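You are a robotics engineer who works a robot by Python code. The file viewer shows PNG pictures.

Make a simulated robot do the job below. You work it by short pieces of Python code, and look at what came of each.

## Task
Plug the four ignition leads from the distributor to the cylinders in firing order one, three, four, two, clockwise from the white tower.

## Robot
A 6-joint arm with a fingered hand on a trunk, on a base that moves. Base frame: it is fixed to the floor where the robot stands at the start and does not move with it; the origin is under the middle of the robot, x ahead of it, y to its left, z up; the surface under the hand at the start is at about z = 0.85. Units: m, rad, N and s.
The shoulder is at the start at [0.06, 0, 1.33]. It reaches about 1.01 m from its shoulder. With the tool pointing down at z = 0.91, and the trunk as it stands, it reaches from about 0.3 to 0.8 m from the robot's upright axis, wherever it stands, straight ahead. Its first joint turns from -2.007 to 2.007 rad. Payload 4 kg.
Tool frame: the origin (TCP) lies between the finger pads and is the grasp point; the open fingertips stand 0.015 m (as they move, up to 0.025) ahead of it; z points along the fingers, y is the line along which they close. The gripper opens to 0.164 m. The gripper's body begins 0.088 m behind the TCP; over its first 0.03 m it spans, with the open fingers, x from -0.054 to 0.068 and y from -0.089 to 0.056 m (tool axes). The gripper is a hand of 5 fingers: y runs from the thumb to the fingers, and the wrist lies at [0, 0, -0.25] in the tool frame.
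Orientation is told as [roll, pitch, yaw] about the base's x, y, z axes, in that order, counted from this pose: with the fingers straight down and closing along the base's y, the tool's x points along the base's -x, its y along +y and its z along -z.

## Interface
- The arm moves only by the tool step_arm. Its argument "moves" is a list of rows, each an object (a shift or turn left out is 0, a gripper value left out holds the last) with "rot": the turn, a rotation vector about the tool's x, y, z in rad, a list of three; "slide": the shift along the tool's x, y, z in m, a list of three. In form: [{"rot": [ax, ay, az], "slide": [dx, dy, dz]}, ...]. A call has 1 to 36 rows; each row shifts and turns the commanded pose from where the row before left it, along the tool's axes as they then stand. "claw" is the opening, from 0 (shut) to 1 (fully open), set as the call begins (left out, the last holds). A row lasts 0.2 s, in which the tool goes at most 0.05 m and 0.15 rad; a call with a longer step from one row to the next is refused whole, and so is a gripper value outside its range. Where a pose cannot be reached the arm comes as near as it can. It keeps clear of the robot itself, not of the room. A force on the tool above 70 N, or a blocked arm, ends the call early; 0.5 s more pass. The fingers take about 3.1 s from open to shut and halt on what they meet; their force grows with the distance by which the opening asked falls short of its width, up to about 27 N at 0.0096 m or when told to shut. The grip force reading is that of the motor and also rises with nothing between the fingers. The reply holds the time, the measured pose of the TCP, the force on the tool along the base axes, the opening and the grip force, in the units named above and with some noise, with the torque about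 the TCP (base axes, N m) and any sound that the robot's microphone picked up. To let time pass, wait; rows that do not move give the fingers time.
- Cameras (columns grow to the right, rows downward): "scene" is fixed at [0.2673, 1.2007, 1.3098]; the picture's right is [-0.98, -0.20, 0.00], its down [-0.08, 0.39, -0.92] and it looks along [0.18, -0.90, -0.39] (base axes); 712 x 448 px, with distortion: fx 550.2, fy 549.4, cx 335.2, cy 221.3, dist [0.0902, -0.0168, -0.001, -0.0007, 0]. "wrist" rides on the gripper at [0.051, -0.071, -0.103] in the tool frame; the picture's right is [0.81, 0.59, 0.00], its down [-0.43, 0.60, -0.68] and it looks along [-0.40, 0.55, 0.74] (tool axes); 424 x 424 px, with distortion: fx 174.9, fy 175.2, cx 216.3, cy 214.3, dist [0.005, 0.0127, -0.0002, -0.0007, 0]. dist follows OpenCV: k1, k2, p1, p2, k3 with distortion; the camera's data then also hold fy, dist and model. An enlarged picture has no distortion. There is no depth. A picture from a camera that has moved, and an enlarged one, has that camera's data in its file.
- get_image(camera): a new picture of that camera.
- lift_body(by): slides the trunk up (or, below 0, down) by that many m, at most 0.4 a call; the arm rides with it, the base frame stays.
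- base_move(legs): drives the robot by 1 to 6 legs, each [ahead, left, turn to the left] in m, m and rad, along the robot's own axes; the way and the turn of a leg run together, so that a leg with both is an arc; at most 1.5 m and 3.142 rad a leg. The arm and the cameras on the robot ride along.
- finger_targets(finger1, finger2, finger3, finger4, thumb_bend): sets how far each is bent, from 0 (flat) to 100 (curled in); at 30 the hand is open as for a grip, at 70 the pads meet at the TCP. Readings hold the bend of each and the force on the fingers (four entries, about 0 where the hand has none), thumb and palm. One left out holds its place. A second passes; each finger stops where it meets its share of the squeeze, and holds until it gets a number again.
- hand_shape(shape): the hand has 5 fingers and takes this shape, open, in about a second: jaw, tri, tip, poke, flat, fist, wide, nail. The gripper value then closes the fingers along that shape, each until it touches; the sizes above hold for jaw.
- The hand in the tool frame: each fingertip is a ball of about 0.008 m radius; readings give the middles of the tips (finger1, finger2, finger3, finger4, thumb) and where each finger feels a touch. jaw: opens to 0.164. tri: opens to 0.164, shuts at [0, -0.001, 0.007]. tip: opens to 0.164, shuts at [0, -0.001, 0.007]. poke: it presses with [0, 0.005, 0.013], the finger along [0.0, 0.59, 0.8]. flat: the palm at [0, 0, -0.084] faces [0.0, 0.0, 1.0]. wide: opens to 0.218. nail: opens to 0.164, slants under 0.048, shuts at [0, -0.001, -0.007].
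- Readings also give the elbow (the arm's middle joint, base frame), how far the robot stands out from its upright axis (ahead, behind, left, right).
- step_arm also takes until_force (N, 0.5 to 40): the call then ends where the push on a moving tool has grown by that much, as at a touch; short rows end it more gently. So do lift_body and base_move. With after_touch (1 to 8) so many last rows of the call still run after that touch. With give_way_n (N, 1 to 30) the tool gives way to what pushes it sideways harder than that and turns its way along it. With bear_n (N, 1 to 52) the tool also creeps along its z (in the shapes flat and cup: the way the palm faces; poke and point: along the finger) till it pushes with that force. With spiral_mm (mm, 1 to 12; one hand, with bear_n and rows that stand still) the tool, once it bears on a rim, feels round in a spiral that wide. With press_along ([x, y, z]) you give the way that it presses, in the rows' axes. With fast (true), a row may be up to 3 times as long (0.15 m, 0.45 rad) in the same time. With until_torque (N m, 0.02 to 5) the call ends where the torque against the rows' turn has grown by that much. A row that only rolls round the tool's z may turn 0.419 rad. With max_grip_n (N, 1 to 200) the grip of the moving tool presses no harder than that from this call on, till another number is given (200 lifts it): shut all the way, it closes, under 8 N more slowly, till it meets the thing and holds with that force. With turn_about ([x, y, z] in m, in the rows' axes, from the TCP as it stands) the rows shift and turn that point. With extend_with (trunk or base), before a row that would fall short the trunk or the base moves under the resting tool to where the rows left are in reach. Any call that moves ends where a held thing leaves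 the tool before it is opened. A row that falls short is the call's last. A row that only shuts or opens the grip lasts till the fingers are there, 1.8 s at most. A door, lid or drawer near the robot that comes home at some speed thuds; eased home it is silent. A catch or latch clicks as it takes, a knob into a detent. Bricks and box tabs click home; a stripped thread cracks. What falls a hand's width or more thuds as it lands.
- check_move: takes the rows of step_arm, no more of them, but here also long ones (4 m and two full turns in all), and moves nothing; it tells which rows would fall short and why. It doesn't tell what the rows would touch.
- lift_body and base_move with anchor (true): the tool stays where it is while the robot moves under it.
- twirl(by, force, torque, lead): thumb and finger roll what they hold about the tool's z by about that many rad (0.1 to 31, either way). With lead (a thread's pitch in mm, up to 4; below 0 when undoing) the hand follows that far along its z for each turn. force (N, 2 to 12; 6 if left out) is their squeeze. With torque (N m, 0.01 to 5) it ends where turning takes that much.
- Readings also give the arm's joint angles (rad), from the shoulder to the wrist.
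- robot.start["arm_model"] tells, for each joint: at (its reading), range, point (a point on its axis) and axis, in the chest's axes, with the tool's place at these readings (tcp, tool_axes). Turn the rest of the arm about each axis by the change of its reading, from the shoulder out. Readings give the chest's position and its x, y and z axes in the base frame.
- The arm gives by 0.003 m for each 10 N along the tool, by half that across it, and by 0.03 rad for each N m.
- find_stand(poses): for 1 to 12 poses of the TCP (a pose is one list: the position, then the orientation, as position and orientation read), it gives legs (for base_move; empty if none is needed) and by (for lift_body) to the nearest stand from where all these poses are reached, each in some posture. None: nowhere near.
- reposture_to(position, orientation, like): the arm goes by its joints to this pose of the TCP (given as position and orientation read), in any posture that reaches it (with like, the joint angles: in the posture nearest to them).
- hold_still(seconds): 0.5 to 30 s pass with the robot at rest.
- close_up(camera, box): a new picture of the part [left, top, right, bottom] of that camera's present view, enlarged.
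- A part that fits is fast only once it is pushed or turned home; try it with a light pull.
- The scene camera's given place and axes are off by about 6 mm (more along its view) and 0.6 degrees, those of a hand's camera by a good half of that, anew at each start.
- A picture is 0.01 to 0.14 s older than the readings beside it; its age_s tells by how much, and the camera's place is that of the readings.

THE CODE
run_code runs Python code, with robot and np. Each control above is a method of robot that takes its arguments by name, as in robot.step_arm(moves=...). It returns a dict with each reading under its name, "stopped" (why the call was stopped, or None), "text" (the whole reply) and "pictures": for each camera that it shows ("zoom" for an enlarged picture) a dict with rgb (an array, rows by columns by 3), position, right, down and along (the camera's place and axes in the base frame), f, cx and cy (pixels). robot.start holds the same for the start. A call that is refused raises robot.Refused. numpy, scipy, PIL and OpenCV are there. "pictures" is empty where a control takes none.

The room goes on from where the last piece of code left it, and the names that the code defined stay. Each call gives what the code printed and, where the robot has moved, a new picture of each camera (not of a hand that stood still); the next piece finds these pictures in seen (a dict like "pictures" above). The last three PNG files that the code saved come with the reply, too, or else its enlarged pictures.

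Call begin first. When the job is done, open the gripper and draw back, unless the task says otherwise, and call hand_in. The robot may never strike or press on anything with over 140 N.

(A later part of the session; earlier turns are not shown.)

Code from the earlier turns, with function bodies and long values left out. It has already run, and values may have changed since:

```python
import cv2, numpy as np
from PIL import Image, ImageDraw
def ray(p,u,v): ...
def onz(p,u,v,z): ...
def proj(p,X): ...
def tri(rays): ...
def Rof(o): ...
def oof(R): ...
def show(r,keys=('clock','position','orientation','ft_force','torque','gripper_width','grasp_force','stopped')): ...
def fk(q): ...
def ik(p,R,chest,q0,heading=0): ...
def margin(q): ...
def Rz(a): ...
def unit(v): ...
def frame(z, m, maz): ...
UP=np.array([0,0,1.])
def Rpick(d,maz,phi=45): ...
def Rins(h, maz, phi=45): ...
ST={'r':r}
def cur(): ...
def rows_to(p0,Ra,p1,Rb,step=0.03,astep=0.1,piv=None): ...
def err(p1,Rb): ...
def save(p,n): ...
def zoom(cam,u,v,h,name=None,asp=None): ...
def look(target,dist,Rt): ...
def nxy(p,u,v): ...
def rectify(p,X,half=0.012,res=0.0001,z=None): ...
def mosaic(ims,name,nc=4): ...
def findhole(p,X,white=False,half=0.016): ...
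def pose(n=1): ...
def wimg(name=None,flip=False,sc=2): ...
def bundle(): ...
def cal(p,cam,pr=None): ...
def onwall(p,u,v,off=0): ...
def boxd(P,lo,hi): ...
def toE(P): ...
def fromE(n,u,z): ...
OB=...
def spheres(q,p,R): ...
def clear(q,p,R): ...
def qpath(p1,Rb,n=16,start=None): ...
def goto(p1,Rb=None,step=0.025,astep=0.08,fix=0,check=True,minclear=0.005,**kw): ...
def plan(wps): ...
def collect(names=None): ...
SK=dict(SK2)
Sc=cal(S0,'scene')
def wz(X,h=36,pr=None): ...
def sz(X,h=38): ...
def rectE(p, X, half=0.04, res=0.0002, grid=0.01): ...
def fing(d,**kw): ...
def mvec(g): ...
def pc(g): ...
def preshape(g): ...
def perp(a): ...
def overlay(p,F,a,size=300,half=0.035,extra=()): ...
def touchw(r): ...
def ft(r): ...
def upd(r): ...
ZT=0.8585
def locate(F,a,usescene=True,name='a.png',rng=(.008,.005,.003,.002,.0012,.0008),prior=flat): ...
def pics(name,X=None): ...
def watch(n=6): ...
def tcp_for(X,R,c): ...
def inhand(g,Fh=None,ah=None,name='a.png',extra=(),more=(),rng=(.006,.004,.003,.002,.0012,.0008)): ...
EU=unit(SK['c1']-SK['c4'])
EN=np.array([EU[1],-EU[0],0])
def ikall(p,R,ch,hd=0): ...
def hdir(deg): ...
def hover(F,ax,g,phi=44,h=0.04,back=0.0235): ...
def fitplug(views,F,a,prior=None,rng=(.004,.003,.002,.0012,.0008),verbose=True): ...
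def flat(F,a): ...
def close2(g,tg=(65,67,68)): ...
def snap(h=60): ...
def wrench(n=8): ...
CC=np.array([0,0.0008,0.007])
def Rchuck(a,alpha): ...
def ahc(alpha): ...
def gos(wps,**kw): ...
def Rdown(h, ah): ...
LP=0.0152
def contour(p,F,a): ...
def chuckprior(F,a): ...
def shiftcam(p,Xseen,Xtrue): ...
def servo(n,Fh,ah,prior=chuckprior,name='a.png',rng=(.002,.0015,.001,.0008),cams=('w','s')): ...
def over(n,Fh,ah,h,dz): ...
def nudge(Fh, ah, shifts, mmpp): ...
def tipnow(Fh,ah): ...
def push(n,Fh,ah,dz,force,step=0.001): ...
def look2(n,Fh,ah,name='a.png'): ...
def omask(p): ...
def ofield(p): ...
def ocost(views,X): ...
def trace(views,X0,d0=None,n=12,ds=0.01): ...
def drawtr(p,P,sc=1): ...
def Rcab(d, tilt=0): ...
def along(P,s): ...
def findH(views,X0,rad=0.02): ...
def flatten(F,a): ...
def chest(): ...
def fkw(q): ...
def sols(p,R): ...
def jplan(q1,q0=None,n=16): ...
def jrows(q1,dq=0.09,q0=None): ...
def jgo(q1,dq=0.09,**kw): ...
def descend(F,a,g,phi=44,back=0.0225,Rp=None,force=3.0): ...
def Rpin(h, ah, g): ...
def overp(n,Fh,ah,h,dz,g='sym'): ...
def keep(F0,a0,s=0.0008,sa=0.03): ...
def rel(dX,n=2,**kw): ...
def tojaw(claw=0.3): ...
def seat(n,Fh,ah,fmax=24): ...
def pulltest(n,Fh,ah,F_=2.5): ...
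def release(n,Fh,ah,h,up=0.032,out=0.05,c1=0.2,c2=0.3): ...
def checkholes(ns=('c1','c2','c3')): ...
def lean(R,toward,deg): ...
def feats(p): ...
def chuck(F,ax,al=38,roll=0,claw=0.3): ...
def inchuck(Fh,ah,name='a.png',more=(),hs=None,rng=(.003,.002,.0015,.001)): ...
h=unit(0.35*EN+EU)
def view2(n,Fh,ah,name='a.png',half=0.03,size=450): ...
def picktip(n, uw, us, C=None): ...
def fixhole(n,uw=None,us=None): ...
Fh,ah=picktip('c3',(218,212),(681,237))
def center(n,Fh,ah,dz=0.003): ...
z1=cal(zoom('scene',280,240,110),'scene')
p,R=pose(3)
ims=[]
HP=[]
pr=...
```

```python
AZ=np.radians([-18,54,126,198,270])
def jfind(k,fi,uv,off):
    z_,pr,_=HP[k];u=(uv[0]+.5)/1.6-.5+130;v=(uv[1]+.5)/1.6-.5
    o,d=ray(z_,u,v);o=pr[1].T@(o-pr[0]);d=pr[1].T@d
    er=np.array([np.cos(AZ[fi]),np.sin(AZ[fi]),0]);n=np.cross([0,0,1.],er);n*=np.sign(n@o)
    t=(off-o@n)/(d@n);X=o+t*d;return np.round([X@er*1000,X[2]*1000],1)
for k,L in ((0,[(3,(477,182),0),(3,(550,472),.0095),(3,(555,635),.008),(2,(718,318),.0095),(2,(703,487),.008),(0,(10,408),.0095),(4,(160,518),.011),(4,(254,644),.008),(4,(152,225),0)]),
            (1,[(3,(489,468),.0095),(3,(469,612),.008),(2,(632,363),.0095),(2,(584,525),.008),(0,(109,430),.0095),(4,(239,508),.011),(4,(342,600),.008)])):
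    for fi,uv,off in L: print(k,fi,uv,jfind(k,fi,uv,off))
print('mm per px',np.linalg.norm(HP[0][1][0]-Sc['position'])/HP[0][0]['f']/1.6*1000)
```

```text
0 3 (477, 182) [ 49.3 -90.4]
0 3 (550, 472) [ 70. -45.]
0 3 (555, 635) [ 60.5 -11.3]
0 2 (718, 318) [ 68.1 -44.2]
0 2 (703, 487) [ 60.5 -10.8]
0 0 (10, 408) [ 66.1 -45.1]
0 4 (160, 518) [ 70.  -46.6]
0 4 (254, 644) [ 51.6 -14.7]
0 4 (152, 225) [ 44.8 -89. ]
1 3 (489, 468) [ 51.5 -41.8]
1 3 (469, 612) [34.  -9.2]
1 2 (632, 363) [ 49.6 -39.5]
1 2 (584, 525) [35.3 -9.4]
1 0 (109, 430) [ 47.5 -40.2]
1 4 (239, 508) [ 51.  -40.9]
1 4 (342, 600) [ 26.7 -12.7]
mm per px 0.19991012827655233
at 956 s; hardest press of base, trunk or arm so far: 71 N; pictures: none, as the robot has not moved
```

```python
def fingerpts(bends):
    out=[]
    for i,b in enumerate(bends):
        if b>85: continue
        t=(b-52)/14.
        if i<4: A=np.array([[46,-90],[68.5,-45],[60.5,-11],[44.5,6.8]]);B=np.array([[46,-90],[50,-40.5],[34.5,-9.3],[16,6.8]])
        else: A=np.array([[46,-90],[70,-46.6],[51.6,-14.7],[45,7]]);B=np.array([[46,-90],[51,-41],[26.7,-12.7],[15.7,6.6]])
        J=(A+(B-A)*t)/1000;er=np.array([np.cos(AZ[i]),np.sin(AZ[i]),0])
        for k,rad in enumerate((.0115,.0095,.0095)):
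            for s in np.linspace(0,1,8):
                x=J[k]+(J[k+1]-J[k])*s;out.append((*(er*x[0]+[0,0,x[1]]),rad if k<2 else .010-.002*s,i))
    return np.array(out)
def cyld(X,c,r,z0,z1):
    dr=np.maximum(np.hypot(X[:,0]-c[0],X[:,1]-c[1])-r,0);dz=np.maximum(np.maximum(X[:,2]-z1,z0-X[:,2]),0);return np.hypot(dr,dz)
def fclear(p,R,bends,plugs,skip=()):
    FP=fingerpts(bends);X=p+FP[:,:3]@R.T;res={}
    for n in SK:
        if n in skip: continue
        c=SK[n];d=cyld(X,c,.0095 if n[0]=='T' else .012,.8,c[2])
        if n in plugs: d=np.minimum(d,np.minimum(cyld(X,c,.009,c[2],c[2]+.0325),cyld(X,c,.005,c[2],c[2]+.045)))
        d=d-FP[:,3];k=d.argmin();res[n]=(round(d[k]*1000,1),int(FP[k,4]))
    n=min(res,key=lambda n:res[n][0]);return n,res[n][0],res[n][1]
g='sym';print(pc(g),mvec(g))
a0=unit(mvec(g)*np.cos(np.radians(44))+np.array([0,0,1])*np.sin(np.radians(44)));F0=pc(g)+0.022*a0
for n,plugs in (('T3',['T4','c4','c3']),('T1',['T4','T3']),('T1',['T4','T3','T2']),('T2',['T4','T3']),('T2',['T4','T3','T1'])):
    print(n,plugs)
    for dg in range(-90,91,15):
        p,R=overp(n,F0,a0,hdir(dg),-0.007)
        o=[fclear(p,R,[mb,66,100,66,mb],plugs,[n]) for mb in (55,62,66)]+[fclear(p,R,[62,61,100,61,62],plugs,[n])]
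        print('  ',dg,o)
```

```text
4', np.float64(1.2), 4), ('T4', np.float64(-1.4), 4), ('T4', np.float64(1.2), 4)]
   -75 [('T2', np.float64(-3.7), 0), ('T4', np.float64(-9.5), 4), ('T4', np.float64(-10.0), 4), ('T4', np.float64(-9.5), 4)]
   -60 [('T4', np.float64(-9.6), 4), ('T4', np.float64(-10.0), 4), ('T4', np.float64(-10.0), 4), ('T4', np.float64(-10.0), 4)]
   -45 [('T4', np.float64(-9.1), 4), ('T4', np.float64(-7.3), 4), ('T4', np.float64(-5.1), 4), ('T4', np.float64(-7.3), 4)]
   -30 [('T1', np.float64(-3.9), 0), ('T4', np.float64(-3.5), 3), ('T4', np.float64(-3.5), 3), ('T4', np.float64(0.5), 3)]
   -15 [('T4', np.float64(-7.8), 3), ('T4', np.float64(-7.8), 3), ('T4', np.float64(-7.8), 3), ('T4', np.float64(-9.2), 3)]
   0 [('T4', np.float64(-3.4), 3), ('T4', np.float64(-3.4), 3), ('T4', np.float64(-3.4), 3), ('T4', np.float64(-8.9), 3)]
   15 [('T1', np.float64(0.6), 4), ('T4', np.float64(4.4), 3), ('T4', np.float64(4.4), 3), ('T4', np.float64(-1.3), 3)]
   30 [('T1', np.float64(-4.2), 4), ('T1', np.float64(6.6), 4), ('T4', np.float64(10.0), 3), ('T4', np.float64(4.5), 3)]
   45 [('T1', np.float64(-4.3), 4), ('T1', np.float64(7.0), 4), ('T1', np.float64(13.4), 4), ('T1', np.float64(7.0), 4)]
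   60 [('T1', np.float64(-2.3), 4), ('T1', np.float64(9.2), 4), ('T1', np.float64(15.9), 4), ('T1', np.float64(9.2), 4)]
   75 [('T1', np.float64(5.7), 4), ('T1', np.float64(13.0), 4), ('T1', np.float64(19.2), 4), ('T1', np.float64(13.0), 4)]
   90 [('T1', np.float64(14.4), 4), ('T1', np.float64(17.8), 4), ('T1', np.float64(22.3), 4), ('T1', np.float64(17.8), 4)]
T1 ['T4', 'T3']
   -90 [('T4', np.float64(-4.5), 4), ('T3', np.float64(-3.4), 3), ('T3', np.float64(-3.4), 3), ('T3', np.float64(-8.8), 3)]
   -75 [('T2', np.float64(0.6), 4), ('T3', np.float64(4.5), 3), ('T3', np.float64(4.5), 3), ('T3', np.float64(-1.2), 3)]
   -60 [('T2', np.float64(-4.2), 4), ('T4', np.float64(6.4), 3), ('T4', np.float64(6.4), 3), ('T4', np.float64(1.3), 3)]
   -45 [('T2', np.float64(-4.3), 4), ('T2', np.float64(6.9), 4), ('T4', np.float64(11.4), 3), ('T4', np.float64(2.9), 3)]
   -30 [('T2', np.float64(-2.4), 4), ('T2', np.float64(9.2), 4), ('T2', np.float64(15.8), 4), ('T2', np.float64(9.2), 4)]
   -15 [('T2', np.float64(5.6), 4), ('T2', np.float64(12.9), 4), ('T2', np.float64(19.1), 4), ('T2', np.float64(12.9), 4)]
   0 [('T2', np.float64(14.3), 4), ('T2', np.float64(17.7), 4), ('T2', np.float64(22.2), 4), ('T2', np.float64(17.7), 4)]
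   15 [('T2', np.float64(22.7), 4), ('T2', np.float64(23.0), 4), ('T3', np.float64(23.4), 1), ('T2', np.float64(23.0), 4)]
   30 [('T3', np.float64(19.4), 1), ('T3', np.float64(19.4), 1), ('T3', np.float64(19.4), 1), ('T3', np.float64(17.1), 1)]
   45 [('T3', np.float64(15.3), 1), ('T3', np.float64(15.3), 1), ('T3', np.float64(15.3), 1), ('T3', np.float64(10.6), 1)]
   60 [('T3', np.float64(10.0), 1), ('T3', np.float64(10.0), 1), ('T3', np.float64(10.0), 1), ('T3', np.float64(4.5), 1)]
   75 [('T3', np.float64(4.5), 1), ('T3', np.float64(4.5), 1), ('T3', np.float64(4.5), 1), ('T3', np.float64(-1.2), 1)]
   90 [('T3', np.float64(-3.5), 1), ('T3', np.float64(-3.5), 1), ('T3', np.float64(-3.5), 1), ('T3', np.float64(-8.9), 1)]
T1 ['T4', 'T3', 'T2']
   -90 [('T4', np.float64(-4.5), 4), ('T3', np.float64(-3.4), 3), ('T3', np.float64(-3.4), 3), ('T3', np.float64(-8.8), 3)]
   -75 [('T2', np.float64(-3.2), 4), ('T2', np.float64(-9.5), 4), ('T2', np.float64(-10.0), 4), ('T2', np.float64(-9.5), 4)]
   -60 [('T2', np.float64(-9.5), 4), ('T2', np.float64(-10.0), 4), ('T2', np.float64(-10.0), 4), ('T2', np.float64(-10.0), 4)]
   -45 [('T2', np.float64(-9.1), 4), ('T2', np.float64(-7.3), 4), ('T2', np.float64(-5.1), 4), ('T2', np.float64(-7.3), 4)]
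   -30 [('T2', np.float64(-3.6), 3), ('T2', np.float64(-3.6), 3), ('T2', np.float64(-3.6), 3), ('T2', np.float64(0.5), 3)]
   -15 [('T2', np.float64(-7.8), 3), ('T2', np.float64(-7.8), 3), ('T2', np.float64(-7.8), 3), ('T2', np.float64(-9.2), 3)]
   0 [('T2', np.float64(-3.5), 3), ('T2', np.float64(-3.5), 3), ('T2', np.float64(-3.5), 3), ('T2', np.float64(-8.9), 3)]
   15 [('T2', np.float64(4.4), 3), ('T2', np.float64(4.4), 3), ('T2', np.float64(4.4), 3), ('T2', np.float64(-1.3), 3)]
   30 [('T2', np.float64(9.9), 3), ('T2', np.float64(9.9), 3), ('T2', np.float64(9.9), 3), ('T2', np.float64(4.5), 3)]
   45 [('T2', np.float64(15.3), 3), ('T2', np.float64(15.3), 3), ('T2', np.float64(15.3), 3), ('T2', np.float64(10.6), 3)]
   60 [('T3', np.float64(10.0), 1), ('T3', np.float64(10.0), 1), ('T3', np.float64(10.0), 1), ('T3', np.float64(4.5), 1)]
   75 [('T3', np.float64(4.5), 1), ('T3', np.float64(4.5), 1), ('T3', np.float64(4.5), 1), ('T3', np.float64(-1.2), 1)]
   90 [('T3', np.float64(-3.5), 1), ('T3', np.float64(-3.5), 1), ('T3', np.float64(-3.5), 1), ('T3', np.float64(-8.9), 1)]
T2 ['T4', 'T3']
   -90 [('T4', np.float64(-3.4), 3), ('T4', np.float64(-3.4), 3), ('T4', np.float64(-3.4), 3), ('T4', np.float64(-8.8), 3)]
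   -75 [('T4', np.float64(4.5), 3), ('T4', np.float64(4.5), 3), ('T4', np.float64(4.5), 3), ('T4', np.float64(-1.2), 3)]
   -60 [('T4', np.float64(10.1), 3), ('T4', np.float64(10.1), 3), ('T4', np.float64(10.1), 3), ('T4', np.float64(4.6), 3)]
   -45 [('T4', np.float64(15.4), 3), ('T4', np.float64(15.4), 3), ('T4', np.float64(15.4), 3), ('T4', np.float64(10.7), 3)]
   -30 [('T4', np.float64(19.5), 3), ('T4', np.float64(19.5), 3), ('T4', np.float64(19.5), 3), ('T4', np.float64(17.2), 3)]
   -15 [('T1', np.float64(22.7), 0), ('T1', np.float64(22.9), 0), ('T4', np.float64(23.4), 3), ('T1', np.float64(22.9), 0)]
   0 [('T1', np.float64(14.3), 0), ('T1', np.float64(17.7), 0), ('T1', np.float64(21.6), 0), ('T1', np.float64(17.7), 0)]
   15 [('T1', np.float64(5.7), 0), ('T1', np.float64(12.2), 0), ('T1', np.float64(16.4), 0), ('T1', np.float64(12.2), 0)]
   30 [('T1', np.float64(-2.0), 0), ('T1', np.float64(6.5), 0), ('T1', np.float64(10.8), 0), ('T1', np.float64(6.5), 0)]
   45 [('T1', np.float64(-3.9), 0), ('T1', np.float64(3.7), 0), ('T1', np.float64(7.6), 0), ('T3', np.float64(2.9), 1)]
   60 [('T1', np.float64(-3.9), 0), ('T1', np.float64(3.6), 0), ('T3', np.float64(6.4), 1), ('T3', np.float64(1.4), 1)]
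   75 [('T1', np.float64(0.1), 0), ('T1', np.float64(4.1), 0), ('T4', np.float64(4.5), 1), ('T4', np.float64(-1.2), 1)]
   90 [('T3', np.float64(-8.2), 0), ('T4', np.float64(-3.4), 1), ('T4', np.float64(-3.4), 1), ('T4', np.float64(-8.8), 1)]
T2 ['T4', 'T3', 'T1']
   -90 [('T4', np.float64(-3.4), 3), ('T4', np.float64(-3.4), 3), ('T4', np.float64(-3.4), 3), ('T4', np.float64(-8.8), 3)]
   -75 [('T4', np.float64(4.5), 3), ('T4', np.float64(4.5), 3), ('T4', np.float64(4.5), 3), ('T4', np.float64(-1.2), 3)]
   -60 [('T4', np.float64(10.1), 3), ('T4', np.float64(10.1), 3), ('T4', np.float64(10.1), 3), ('T4', np.float64(4.6), 3)]
   -45 [('T1', np.float64(15.3), 1), ('T1', np.float64(15.3), 1), ('T1', np.float64(15.3), 1), ('T1', np.float64(10.6), 1)]
   -30 [('T1', np.float64(9.9), 1), ('T1', np.float64(9.9), 1), ('T1', np.float64(9.9), 1), ('T1', np.float64(4.4), 1)]
   -15 [('T1', np.float64(4.4), 1), ('T1', np.float64(4.4), 1), ('T1', np.float64(4.4), 1), ('T1', np.float64(-1.3), 1)]
   0 [('T1', np.float64(-3.5), 1), ('T1', np.float64(-3.5), 1), ('T1', np.float64(-3.5), 1), ('T1', np.float64(-8.9), 1)]
   15 [('T1', np.float64(-7.8), 1), ('T1', np.float64(-7.8), 1), ('T1', np.float64(-7.8), 1), ('T1', np.float64(-9.1), 1)]
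   30 [('T1', np.float64(-3.5), 1), ('T1', np.float64(-3.5), 1), ('T1', np.float64(-3.5), 1), ('T1', np.float64(-0.1), 0)]
   45 [('T1', np.float64(-9.0), 0), ('T1', np.float64(-9.4), 0), ('T1', np.float64(-8.5), 0), ('T1', np.float64(-9.4), 0)]
   60 [('T1', np.float64(-9.1), 0), ('T1', np.float64(-10.0), 0), ('T1', np.float64(-10.0), 0), ('T1', np.float64(-10.0), 0)]
   75 [('T1', np.float64(-1.0), 0), ('T1', np.float64(-5.7), 0), ('T1', np.float64(-8.3), 0), ('T1', np.float64(-5.7), 0)]
   90 [('T3', np.float64(-8.2), 0), ('T4', np.float64(-3.4), 1), ('T4', np.float64(-3.4), 1), ('T4', np.float64(-8.8), 1)]
at 956 s; hardest press of base, trunk or arm so far: 71 N; pictures: none, as the robot has not moved
```

```python
def fmt(o): return '%s%5.1f/%d'%(o[0],o[1],o[2])
for n,plugs in (('T3',['T4','c4','c3']),):
  for al in (10,26,36):
    print(n,plugs,al)
    a_=ahc(al);F_=CC+0.019*a_
    for dg in range(-54,109,18):
        p,R=over(n,F_,a_,hdir(dg),-0.007);p2,_=over(n,F_,a_,hdir(dg),-0.0155)
        print('  ',dg,[fmt(fclear(p,R,[b]*5,plugs,[n])) for b in (54,60,66)],fmt(fclear(p2,R,[67]*5,plugs,[n])))
r=ST['r'];print(r['chest axes'],toE(r['chest position']),EN,EU)
FB=onz(Sc,358.5,312,ZT);print(toE(FB))
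aB=unit(onz(Sc,355,317,ZT)-onz(Sc,362,300,ZT));print(aB@EN,aB@EU)
pP,RP=hover(FB,aB,'sym')
for q in sols(pP,RP): print('pick',q)
pT,RT=overp('T3',F0,a0,hdir(45),0.0)
for q in sols(pT,RT): print('T3',q)
```

```text
T3 ['T4', 'c4', 'c3'] 10
   -54 ['T4  7.6/3', 'T4  4.6/3', 'T4  4.1/3'] T4  1.8/3
   -36 ['T4 -5.0/3', 'T4 -6.7/3', 'T4 -5.8/3'] T4 -8.3/3
   -18 ['T4 -8.9/3', 'T4 -9.7/3', 'T4 -9.0/3'] T4 -9.8/3
   0 ['T4 -3.6/3', 'T4 -3.1/3', 'T4  0.3/3'] T4 -2.2/3
   18 ['T4  7.1/2', 'T4  5.9/2', 'T4  7.0/2'] T4  4.6/2
   36 ['T4 -5.1/2', 'T4 -3.8/2', 'T4 -1.6/2'] T4 -2.4/2
   54 ['T4 -8.9/2', 'T4 -9.4/2', 'T4 -4.2/2'] T4 -4.3/2
   72 ['T4 -3.5/2', 'T4 -0.6/2', 'T4  2.3/2'] T4  1.0/2
   90 ['T4  8.6/1', 'T4  8.1/1', 'T4 10.5/1'] T4  8.6/1
   108 ['T4 -3.6/1', 'T4 -0.7/1', 'T4  2.2/1'] T4  0.9/1
T3 ['T4', 'c4', 'c3'] 26
   -54 ['T2  6.9/4', 'T4  3.0/3', 'T4 -0.1/3'] T4 -2.1/3
   -36 ['T4 -4.6/3', 'T4 -9.4/3', 'T4 -9.5/3'] T4-10.0/3
   -18 ['T4 -8.9/3', 'T4 -9.4/3', 'T4 -7.2/3'] T4-10.0/3
   0 ['T4 -4.7/3', 'T4 -2.3/3', 'T4  0.6/3'] T4  0.6/3
   18 ['T1  1.6/4', 'T4  5.8/2', 'T4  6.7/2'] T4  4.8/2
   36 ['T4 -4.1/2', 'T4 -2.0/2', 'T4  2.9/2'] T4  1.2/2
   54 ['T4 -8.3/2', 'T4 -2.2/2', 'T4  4.2/2'] T4  2.9/2
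   72 ['T4  2.2/2', 'T4  3.6/2', 'T4  9.6/2'] T4  7.8/2
   90 ['T4 11.8/1', 'T4 10.5/1', 'T4 14.2/1'] T4 13.4/1
   108 ['T4  2.2/1', 'T4  3.6/1', 'T4  9.6/1'] T4  7.8/1
T3 ['T4', 'c4', 'c3'] 36
   -54 ['T2  2.8/4', 'T4  2.6/3', 'T4 -2.2/3'] T4 -4.4/3
   -36 ['T4 -4.3/3', 'T4 -9.7/3', 'T4 -9.8/3'] T4-10.0/3
   -18 ['T4 -8.9/3', 'T4 -9.7/3', 'T4 -9.1/3'] T4 -9.2/3
   0 ['T4 -5.8/3', 'T4 -2.4/3', 'T4  1.3/3'] T4  1.9/3
   18 ['T1 -2.9/4', 'T4  5.6/2', 'T4  7.6/2'] T4  4.9/2
   36 ['T4 -3.4/2', 'T4  0.8/2', 'T4  6.4/2'] T4  4.1/2
   54 ['T4 -5.3/2', 'T4  2.3/2', 'T4  8.9/2'] T4  7.6/2
   72 ['T4  4.4/2', 'T4  6.8/2', 'T4 12.3/2'] T4 11.5/2
   90 ['T1 11.6/3', 'T4 13.0/1', 'T4 15.7/1'] T1 15.0/3
   108 ['T4  4.3/1', 'T4  6.8/1', 'T4 12.3/1'] T4 11.5/1
[[0.9999, -0.0099, -0.0019], [0.0099, 1.0, -0.0015], [0.0019, 0.0014, 1.0]] [[-0.0094  0.5107  1.4384]] [0.9954 0.0957 0.    ] [-0.0957  0.9954  0.    ]
[[0.4295 0.4635 0.8585]]
0.1513934476438372 0.9884727319243382
pick [ 0.4875  1.3184  0.      1.7426  1.057   0.8043 -0.5258]
pick [ 0.4875  1.3184  0.      1.7426 -2.0846 -0.8043  2.6158]
T3 [ 0.0896  1.1548  0.      1.8564 -2.4673  0.6971  2.3985]
T3 [ 0.0896  1.1548  0.      1.8564  0.6743 -0.6971 -0.7431]
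at 956 s; hardest press of base, trunk or arm so far: 71 N; pictures: none, as the robot has not moved
```

```python
g='sym';preshape(g)
p,R=cur()
pH,RH=hover(FB,aB,g,h=0.20)
qs=sols(pH,RH);print(qs)
q1=qs[0];print(ST['r']['joint angles'])
r=goto(p+[0,0,.04]-EN*0.10,R,step=0.02)
jplan(q1)
```

```text
fingers F 0.0 bend [52.0, 57.0, 100.0, 56.0, 52.0] ff [0.0, 0.1, 0.0, 0.0, 0.0, 0.0] tips [[42.8, -14.4, 6.7], [19.4, 26.7, 7.7], [12.8, -16.6, -48.1], [-34.4, -11.4, 8.2], [-0.2, -45.0, 6.6]]
[array([ 0.4871,  0.8747,  0.    ,  2.0445,  0.9506,  0.8806, -0.3655]), array([ 0.4871,  0.8747,  0.    ,  2.0445, -2.191 , -0.8806,  2.7761])]
[-0.265, 0.813, 0.0, 1.642, -0.138, 0.768, 2.175]
jplan [ 0.4871  0.8747  0.      2.0445  0.9506  0.8806 -0.3655] margin 0.52 (0.097, 'arm-panel') tcp lo [0.4212 0.4395 1.0691] hi [0.4974 0.5678 1.1571]
at 965 s; hardest press of base, trunk or arm so far: 71 N; pictures: scene, wrist
```

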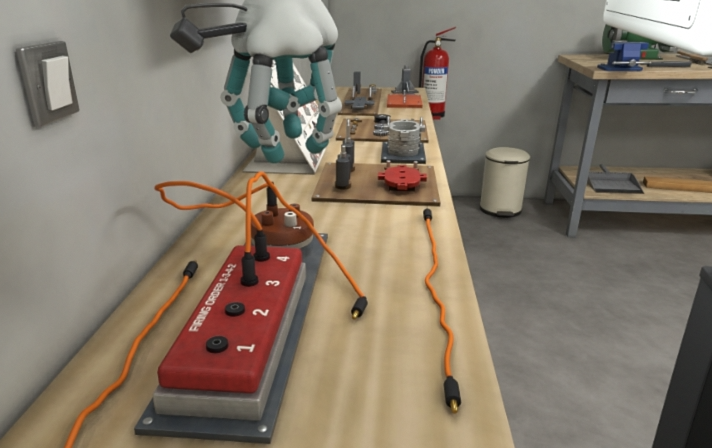

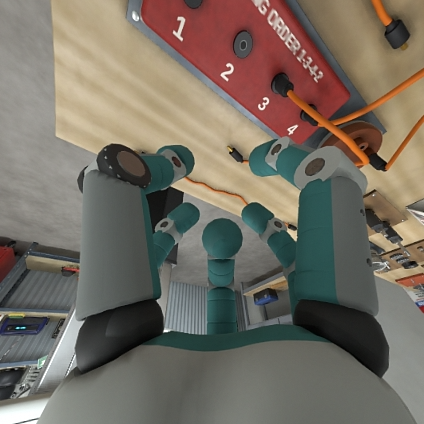

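```python
r=fing({1:61,3:61})
jgo(q1)
PR=pose(3);Wb=cal(wimg(),'wrist',PR);zs2=cal(zoom('scene',300,245,90),'scene')
FB,aB=locate(FB,aB)
```

```text
jplan [ 0.4871  0.8747  0.      2.0445  0.9506  0.8806 -0.3655] margin 0.52 (0.097, 'arm-panel') tcp lo [0.4211 0.4395 1.0692] hi [0.4968 0.5677 1.1572]
q err [-0.0051 -0.0037  0.      0.0085 -0.0026 -0.0046  0.0045]
fit [(32, 7), (51, 8)] med 0.128 mm
plug [0.3866 0.504  0.8575] [[0.433  0.4647 0.8575]] [0.0937 0.9926 0.0776]
at 975 s; hardest press of base, trunk or arm so far: 71 N; pictures: scene, wrist, a.png
```

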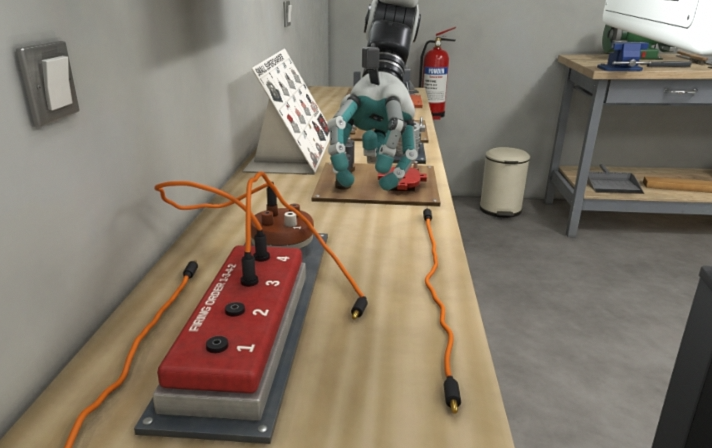

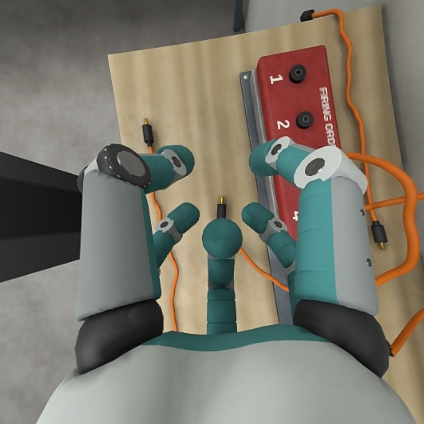

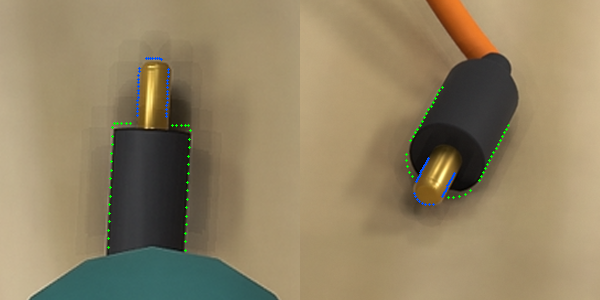

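```python
FB,aB=locate(FB+[0,0,.003],unit(aB+[0,0,.1]),prior=None,rng=(.004,.003,.002,.0012,.0008))
Wp=cal(seen['wrist'],'wrist',PR)
PB=trace([Wb,zs2],FB-0.042*aB,None,n=45)
print(toE(PB)[::3])
Image.fromarray(np.hstack([drawtr(Wb,PB),drawtr(zs2,PB)[:424]])).save('b.png')
```

```text
fit [(39, 7), (40, 6)] med 0.157 mm
plug [0.3869 0.5025 0.8569] [[0.4332 0.4632 0.8569]] [0.1192 0.9921 0.0397]
[[0.4242 0.4222 0.8552]
 [0.4421 0.4063 0.8732]
 [0.4605 0.393  0.8928]
 [0.4796 0.3755 0.9078]
 [0.4987 0.3572 0.9217]
 [0.5179 0.3407 0.9378]
 [0.538  0.323  0.951 ]
 [0.562  0.3077 0.9602]
 [0.5822 0.29   0.9734]
 [0.6002 0.2722 0.9891]
 [0.6121 0.2499 0.978 ]
 [0.6364 0.2486 0.964 ]
 [0.6621 0.2571 0.9515]
 [0.6887 0.2586 0.9384]
 [0.7095 0.24   0.9283]
 [0.7306 0.2204 0.92  ]]
at 977 s; hardest press of base, trunk or arm so far: 71 N; pictures: scene, wrist, a.png, b.png
```

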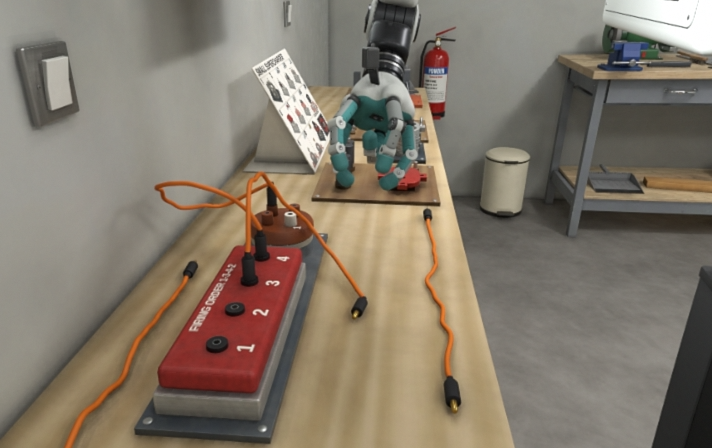

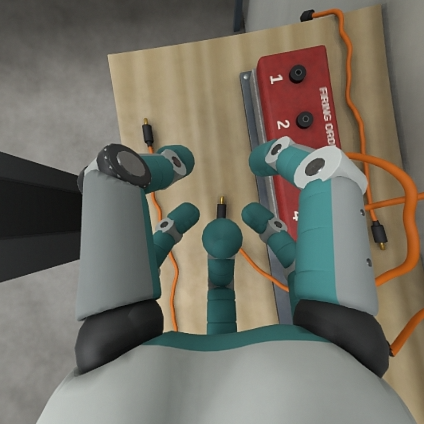

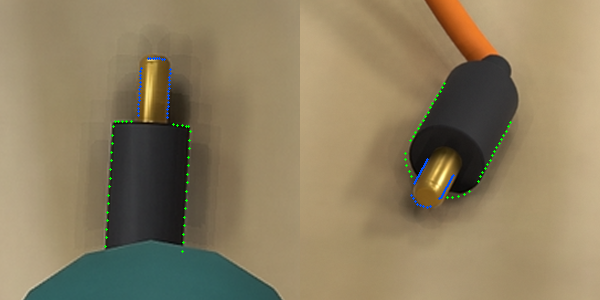

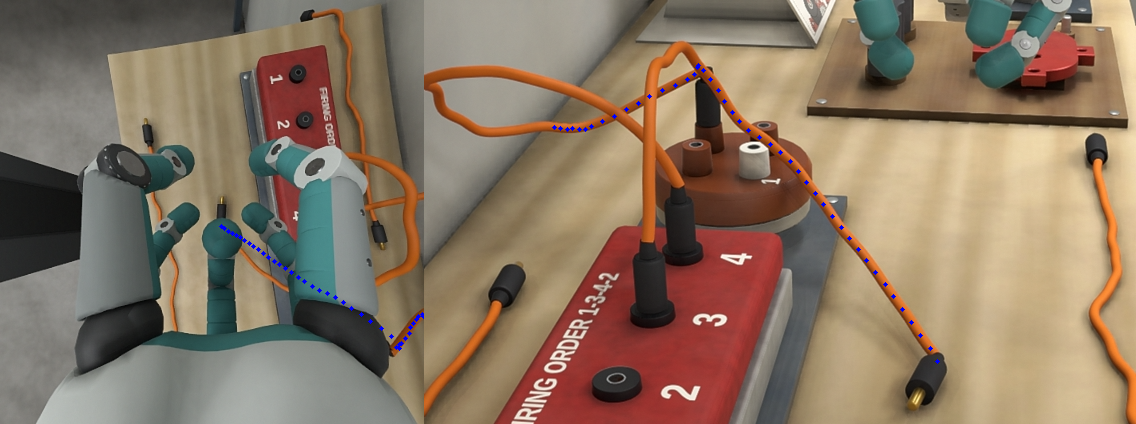

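```python
FB[2]=ZT;aB=unit([aB[0],aB[1],0])
pP,RP=hover(FB,aB,g,h=0.045)
r=goto(pP,RP,step=0.012,fix=1,until_force=5);print(r['ft_force'],r['finger forces'])
FB,aB=locate(FB,aB,usescene=False)
pics('b.png',FB-0.02*aB)
```

```text
[-0.7, -0.7, -0.6] [0.1, 0.0, 0.1, 0.0, 0.0, 0.1]
fit [(46, 0)] med 0.082 mm
plug [0.3912 0.545  0.8582] [[0.4415 0.5051 0.8582]] [0.1214 0.9926 0.0046]
at 987 s; hardest press of base, trunk or arm so far: 71 N; pictures: scene, wrist, a.png, b.png
```

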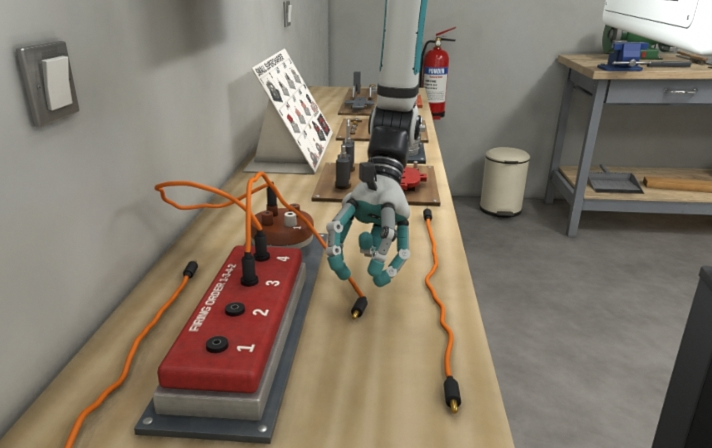

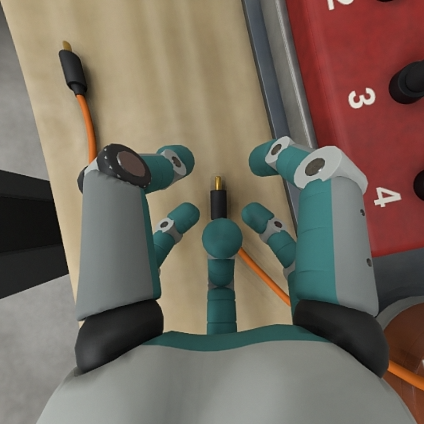

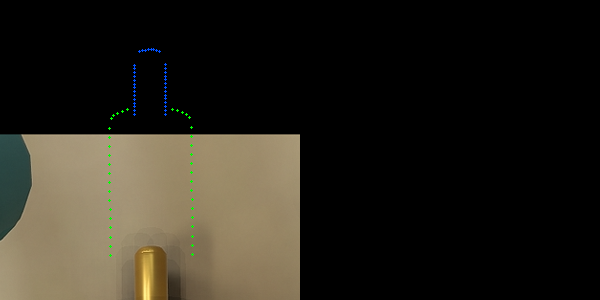

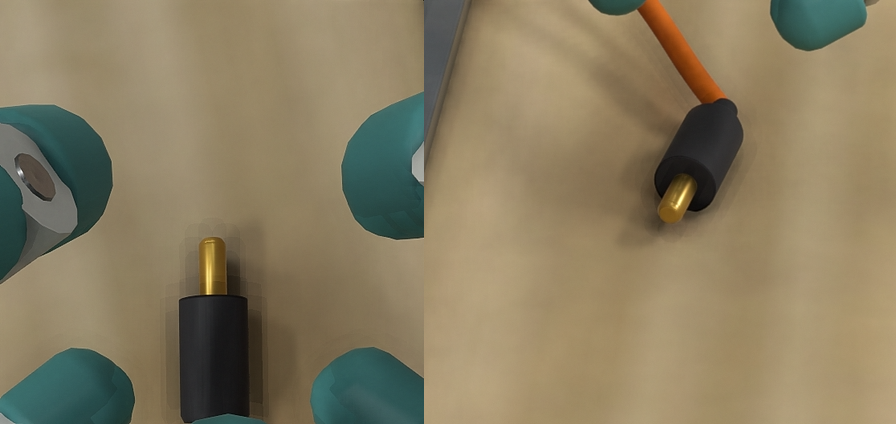

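```python
FB=np.array([0.3869,0.5025,ZT]);aB=unit([.1192,.9921,0])
FB,aB=locate(FB,aB,usescene=True,rng=(.004,.003,.002,.0012,.0008))
```

```text
fit [(43, 10), (42, 14)] med 0.165 mm
plug [0.3859 0.5014 0.8575] [[0.4321 0.4622 0.8575]] [ 0.1279  0.9908 -0.0448]
at 988 s; hardest press of base, trunk or arm so far: 71 N; pictures: scene, wrist, a.png
```

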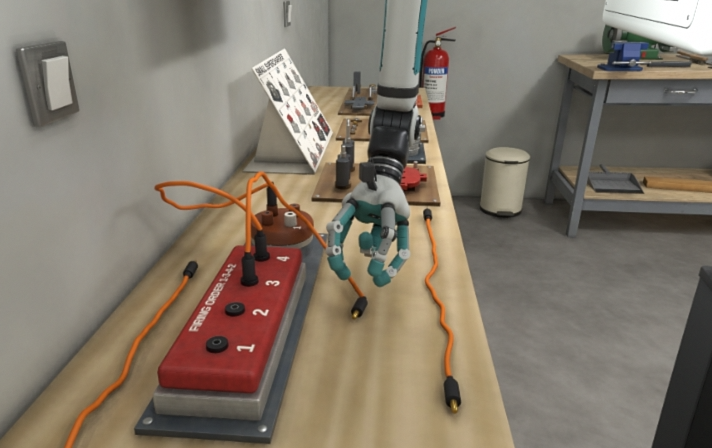

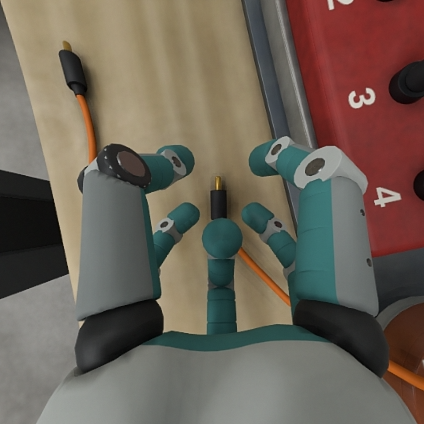

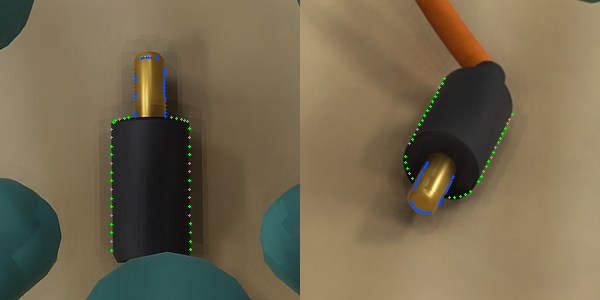

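```python
r=fing({1:62,3:62});ft(r)
r=descend(FB+0.0005*aB,aB,g)
pics('b.png',FB-0.02*aB)
FB2,aB2=locate(FB,aB,usescene=True,rng=(.004,.003,.002,.0012,.0008))
p,R=cur();print('pinch rel',(p+R@pc(g)-FB2)@aB2,(p+R@pc(g)-FB2)@np.cross(UP,aB2),(p+R@pc(g))[2])
```

```text
fingers F 0.0 bend [52.0, 62.0, 100.0, 62.0, 52.0] ff [0.0, 0.0, 0.1, 0.0, 0.0, 0.1] tips [[42.8, -14.4, 6.7], [13.9, 20.3, 5.8], [12.8, -16.6, -48.1], [-22.5, -7.3, 7.6], [-0.2, -45.0, 6.6]]
down err (array([ 0.001 , -0.001 , -0.0004]), array([-0.0007,  0.0014, -0.0077])) [-0.41, -0.54, 2.89] [0.1, 2.9, 0.1, 1.1, 0.0, 0.1]
fit [(53, 10), (46, 8)] med 0.139 mm
plug [0.3863 0.5019 0.8572] [[0.4326 0.4627 0.8572]] [ 0.1181  0.993  -0.0074]
pinch rel -0.022510864273441365 0.0009832067408465657 0.8606442653816138
at 996 s; hardest press of base, trunk or arm so far: 71 N; pictures: scene, wrist, b.png, a.png
```

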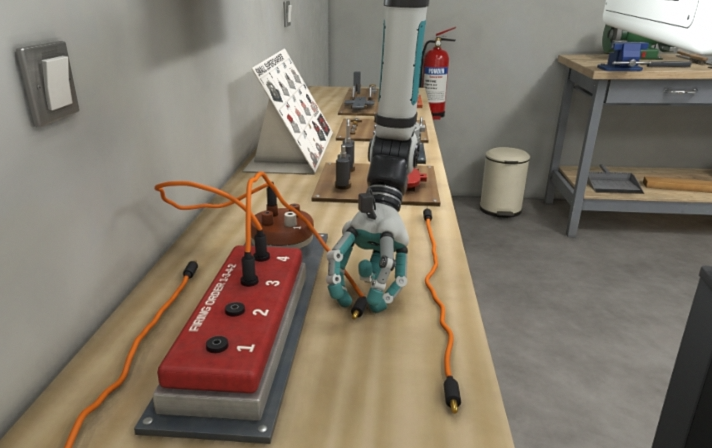

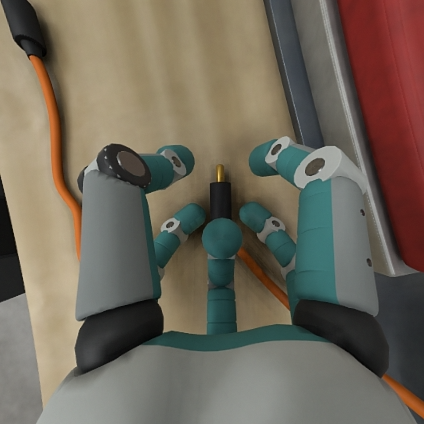

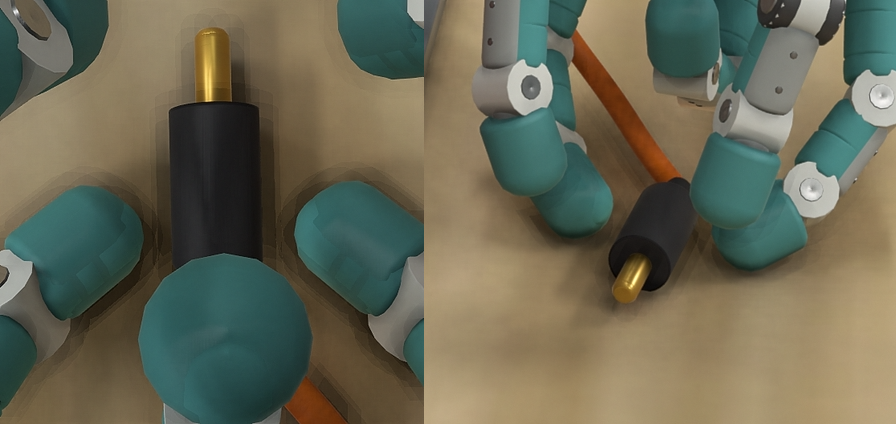

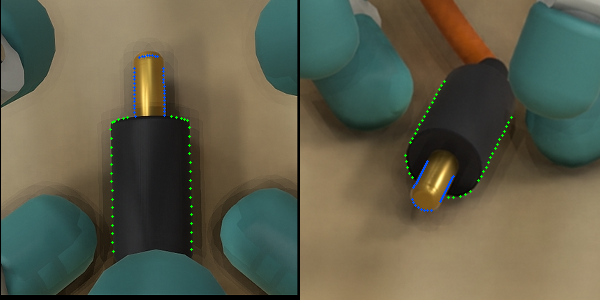

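```python
close2(g)
p,R=cur();r=goto(p+[0,0,.03],R,step=0.004,check=False);ft(r)
Fh,ah,V=inhand(g)
```

```text
fingers F 6.3 bend [52.0, 66.0, 100.0, 66.0, 52.0] ff [0.1, 6.4, 0.0, 6.4, 0.0, 0.0] tips [[42.8, -14.4, 6.7], [10.2, 10.8, 8.3], [12.8, -16.6, -48.1], [-13.0, -5.0, 7.6], [-0.2, -45.0, 6.6]]
[None, [0.005, 0.0077, 0.008], None, [-0.0075, -0.0004, 0.0081], None]
fingers F 6.6 bend [52.0, 66.0, 100.0, 66.0, 52.0] ff [0.1, 6.3, 0.0, 6.4, 0.0, 0.0] tips [[42.8, -14.4, 6.7], [10.3, 12.3, 7.2], [12.8, -16.6, -48.1], [-13.4, -4.0, 8.2], [-0.2, -45.0, 6.6]]
fit [(30, 10), (37, 10)] med 0.159 mm
Fh(m,n,z) [0.0118 0.0015 0.0241] tilt from z 46.8 skew 2.8 world axis [0.1835 0.9828 0.0193] tip [0.3916 0.5187 0.8878]
at 1006 s; hardest press of base, trunk or arm so far: 71 N; pictures: scene, wrist, a.png
```

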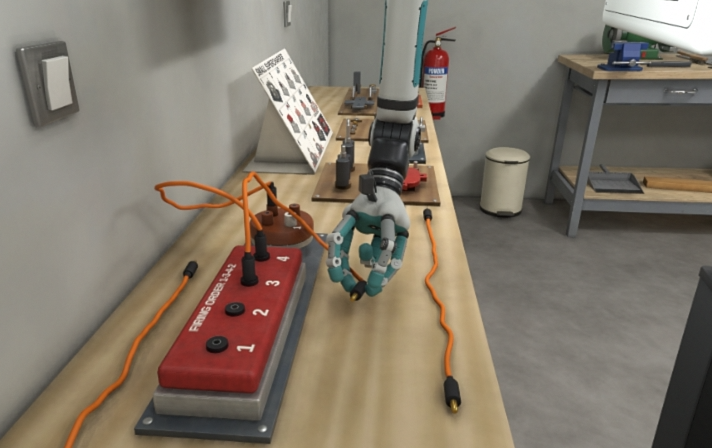

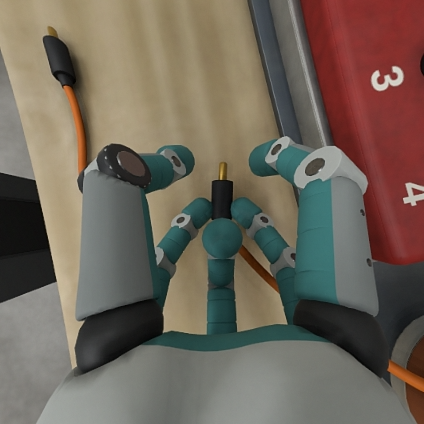

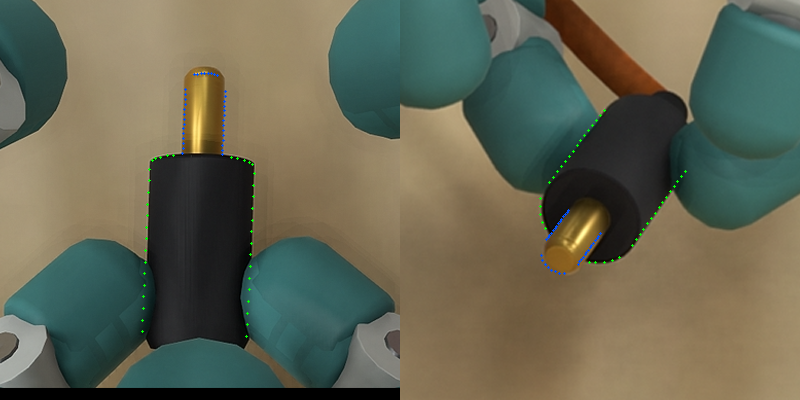

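```python
Fh0,ah0=Fh.copy(),ah.copy()
p,R=cur();r=goto(p+[0,0,.10],R,step=0.012);r=goto(p+[0,0,.23]+EN*0.03-EU*0.03,R,step=0.012);ft(r)
R1=Rpin(hdir(25),ah,g);p1=fromE([.52,.35,1.10])-R1@(Fh+LP*ah) if False else (EN*.52+EU*.35+UP*1.10)-R1@(Fh+LP*ah)
qs=sols(p1,R1);print(qs,ST['r']['joint angles']);q1=qs[1];jplan(q1)
```

```text
fingers F 6.0 bend [52.0, 66.0, 100.0, 66.0, 52.0] ff [0.1, 6.5, 0.1, 6.4, 0.0, 0.1] tips [[42.8, -14.4, 6.7], [10.3, 12.3, 7.2], [12.8, -16.6, -48.1], [-13.4, -4.0, 8.2], [-0.2, -45.0, 6.6]]
[array([ 0.1321,  0.5875,  0.    ,  2.4591, -2.9217,  0.7245,  2.4159]), array([ 0.1321,  0.5875,  0.    ,  2.4591,  0.2199, -0.7245, -0.7257])] [0.517, 0.745, 0.0, 2.021, 0.902, 0.965, -0.206]
jplan [ 0.1321  0.5875  0.      2.4591  0.2199 -0.7245 -0.7257] margin 0.11 (0.108, 'arm-panel') tcp lo [0.4267 0.3281 1.0597] hi [0.5111 0.4084 1.1403]
at 1011 s; hardest press of base, trunk or arm so far: 71 N; pictures: scene, wrist
```

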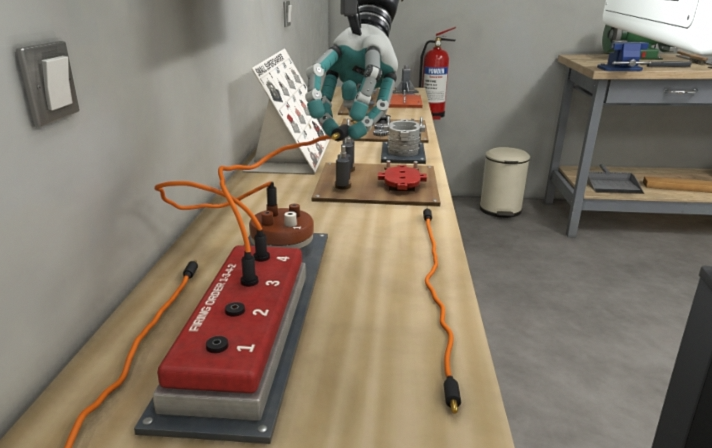

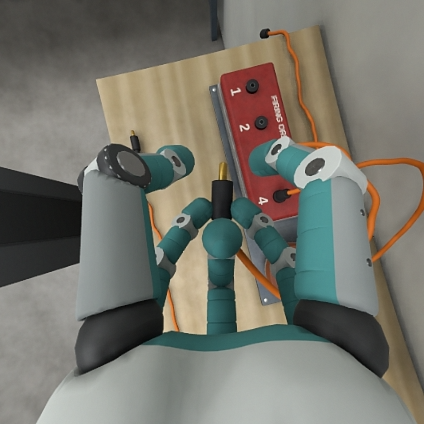

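```python
p1=(EN*.55+EU*.34+UP*1.08)-R1@(Fh+LP*ah)
q1=sols(p1,R1)[1];r=jgo(q1,dq=0.07);ft(r)
Fh,ah,V=inhand(g,Fh,ah,rng=(.004,.003,.002,.0012,.0008))
```

```text
jplan [ 0.14    0.6777  0.      2.349   0.2161 -0.7049 -0.731 ] margin 0.22 (0.108, 'arm-panel') tcp lo [0.4355 0.3192 1.0499] hi [0.5411 0.4084 1.1301]
q err [ 0.001   0.0043  0.     -0.003  -0.0031 -0.0021  0.005 ]
fingers F 6.3 bend [52.0, 66.0, 100.0, 66.0, 52.0] ff [0.0, 6.3, 0.0, 6.4, 0.0, 0.1] tips [[42.8, -14.4, 6.7], [9.7, 10.8, 8.6], [12.8, -16.6, -48.1], [-13.4, -4.0, 8.2], [-0.2, -45.0, 6.6]]
fit [(27, 10), (20, 9)] med 0.112 mm
Fh(m,n,z) [0.0122 0.0016 0.0238] tilt from z 47.0 skew 3.2 world axis [-0.0001  0.0103 -0.9999] tip [0.5167 0.3916 1.0774]
at 1019 s; hardest press of base, trunk or arm so far: 71 N; pictures: scene, wrist, a.png
```

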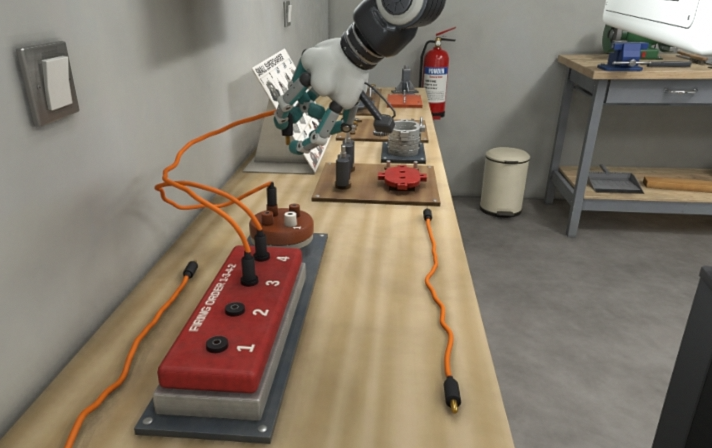

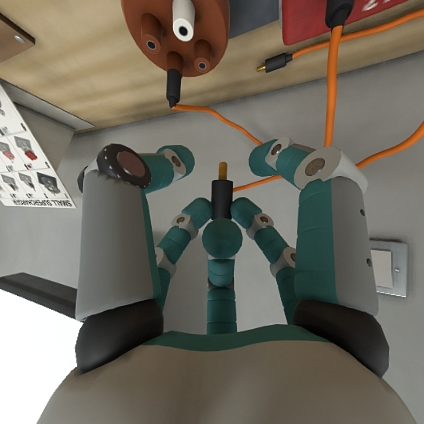

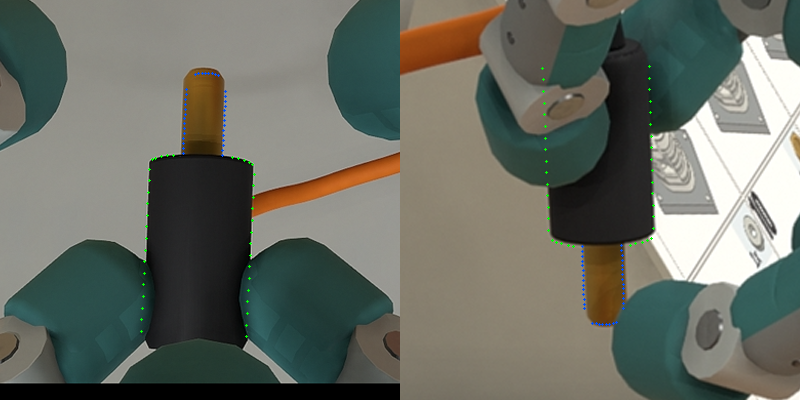

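```python
r=fing({0:64,4:64});ft(r)
h=hdir(40)
pA,RA=overp('T3',Fh,ah,h,0.07);pB_,_=overp('T3',Fh,ah,h,0.022)
print(fclear(*overp('T3',Fh,ah,h,-0.007),[64,66,100,66,64],['T4'],['T3']))
gos([(pA,RA),(pB_,RA)],step=0.01,astep=0.05);r=goto(pB_,RA,fix=1);ft(r)
Fh,ah,e=servo('T3',Fh,ah,prior=keep(Fh,ah))
```

```text
fingers F 7.5 bend [60.0, 67.0, 100.0, 65.0, 65.0] ff [0.1, 6.8, 0.0, 7.0, 0.0, 0.1] tips [[25.9, -7.0, 7.6], [7.8, 11.0, 6.8], [12.8, -16.6, -48.1], [-15.5, -3.9, 8.0], [0.2, -20.3, 7.0]]
('T1', np.float64(12.3), 4)
[0.5658 0.3481 1.049 ] [ 0.1205  0.9544  0.      2.0158  0.5653 -0.6718 -0.8314] {'margin': 0.24, 'err': 0.0, 'jump': 0.02, 'wmin': 0.67, 'clear': (0.116, 'cam-engine')}
[0.5658 0.3481 1.001 ] [ 0.1206  1.0884  0.      1.9332  0.5329 -0.7157 -0.7895] {'margin': 0.55, 'err': 0.0, 'jump': 0.01, 'wmin': 0.67, 'clear': (0.071, 'cam-engine')}
fingers F 6.8 bend [60.0, 67.0, 100.0, 65.0, 65.0] ff [0.0, 6.9, 0.0, 6.9, 0.0, 0.0] tips [[25.9, -7.0, 7.6], [8.1, 9.3, 7.5], [12.8, -16.6, -48.1], [-15.5, -3.9, 8.0], [0.2, -20.3, 7.0]]
w hole 0.9 [-0.7  0.4  0. ]
s hole 0.81 [0. 0. 0.]
fit [(0, 2), (12, 4)] med 0.125 mm
Fh [ 0.0084 -0.0107  0.0221] ah [ 0.4986 -0.6319  0.5934] tip-hole mm [-5.2754  1.8953 23.308 ] axis [-0.1143  0.0445 -0.9925]
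at 1028 s; hardest press of base, trunk or arm so far: 71 N; pictures: scene, wrist, a.png
```

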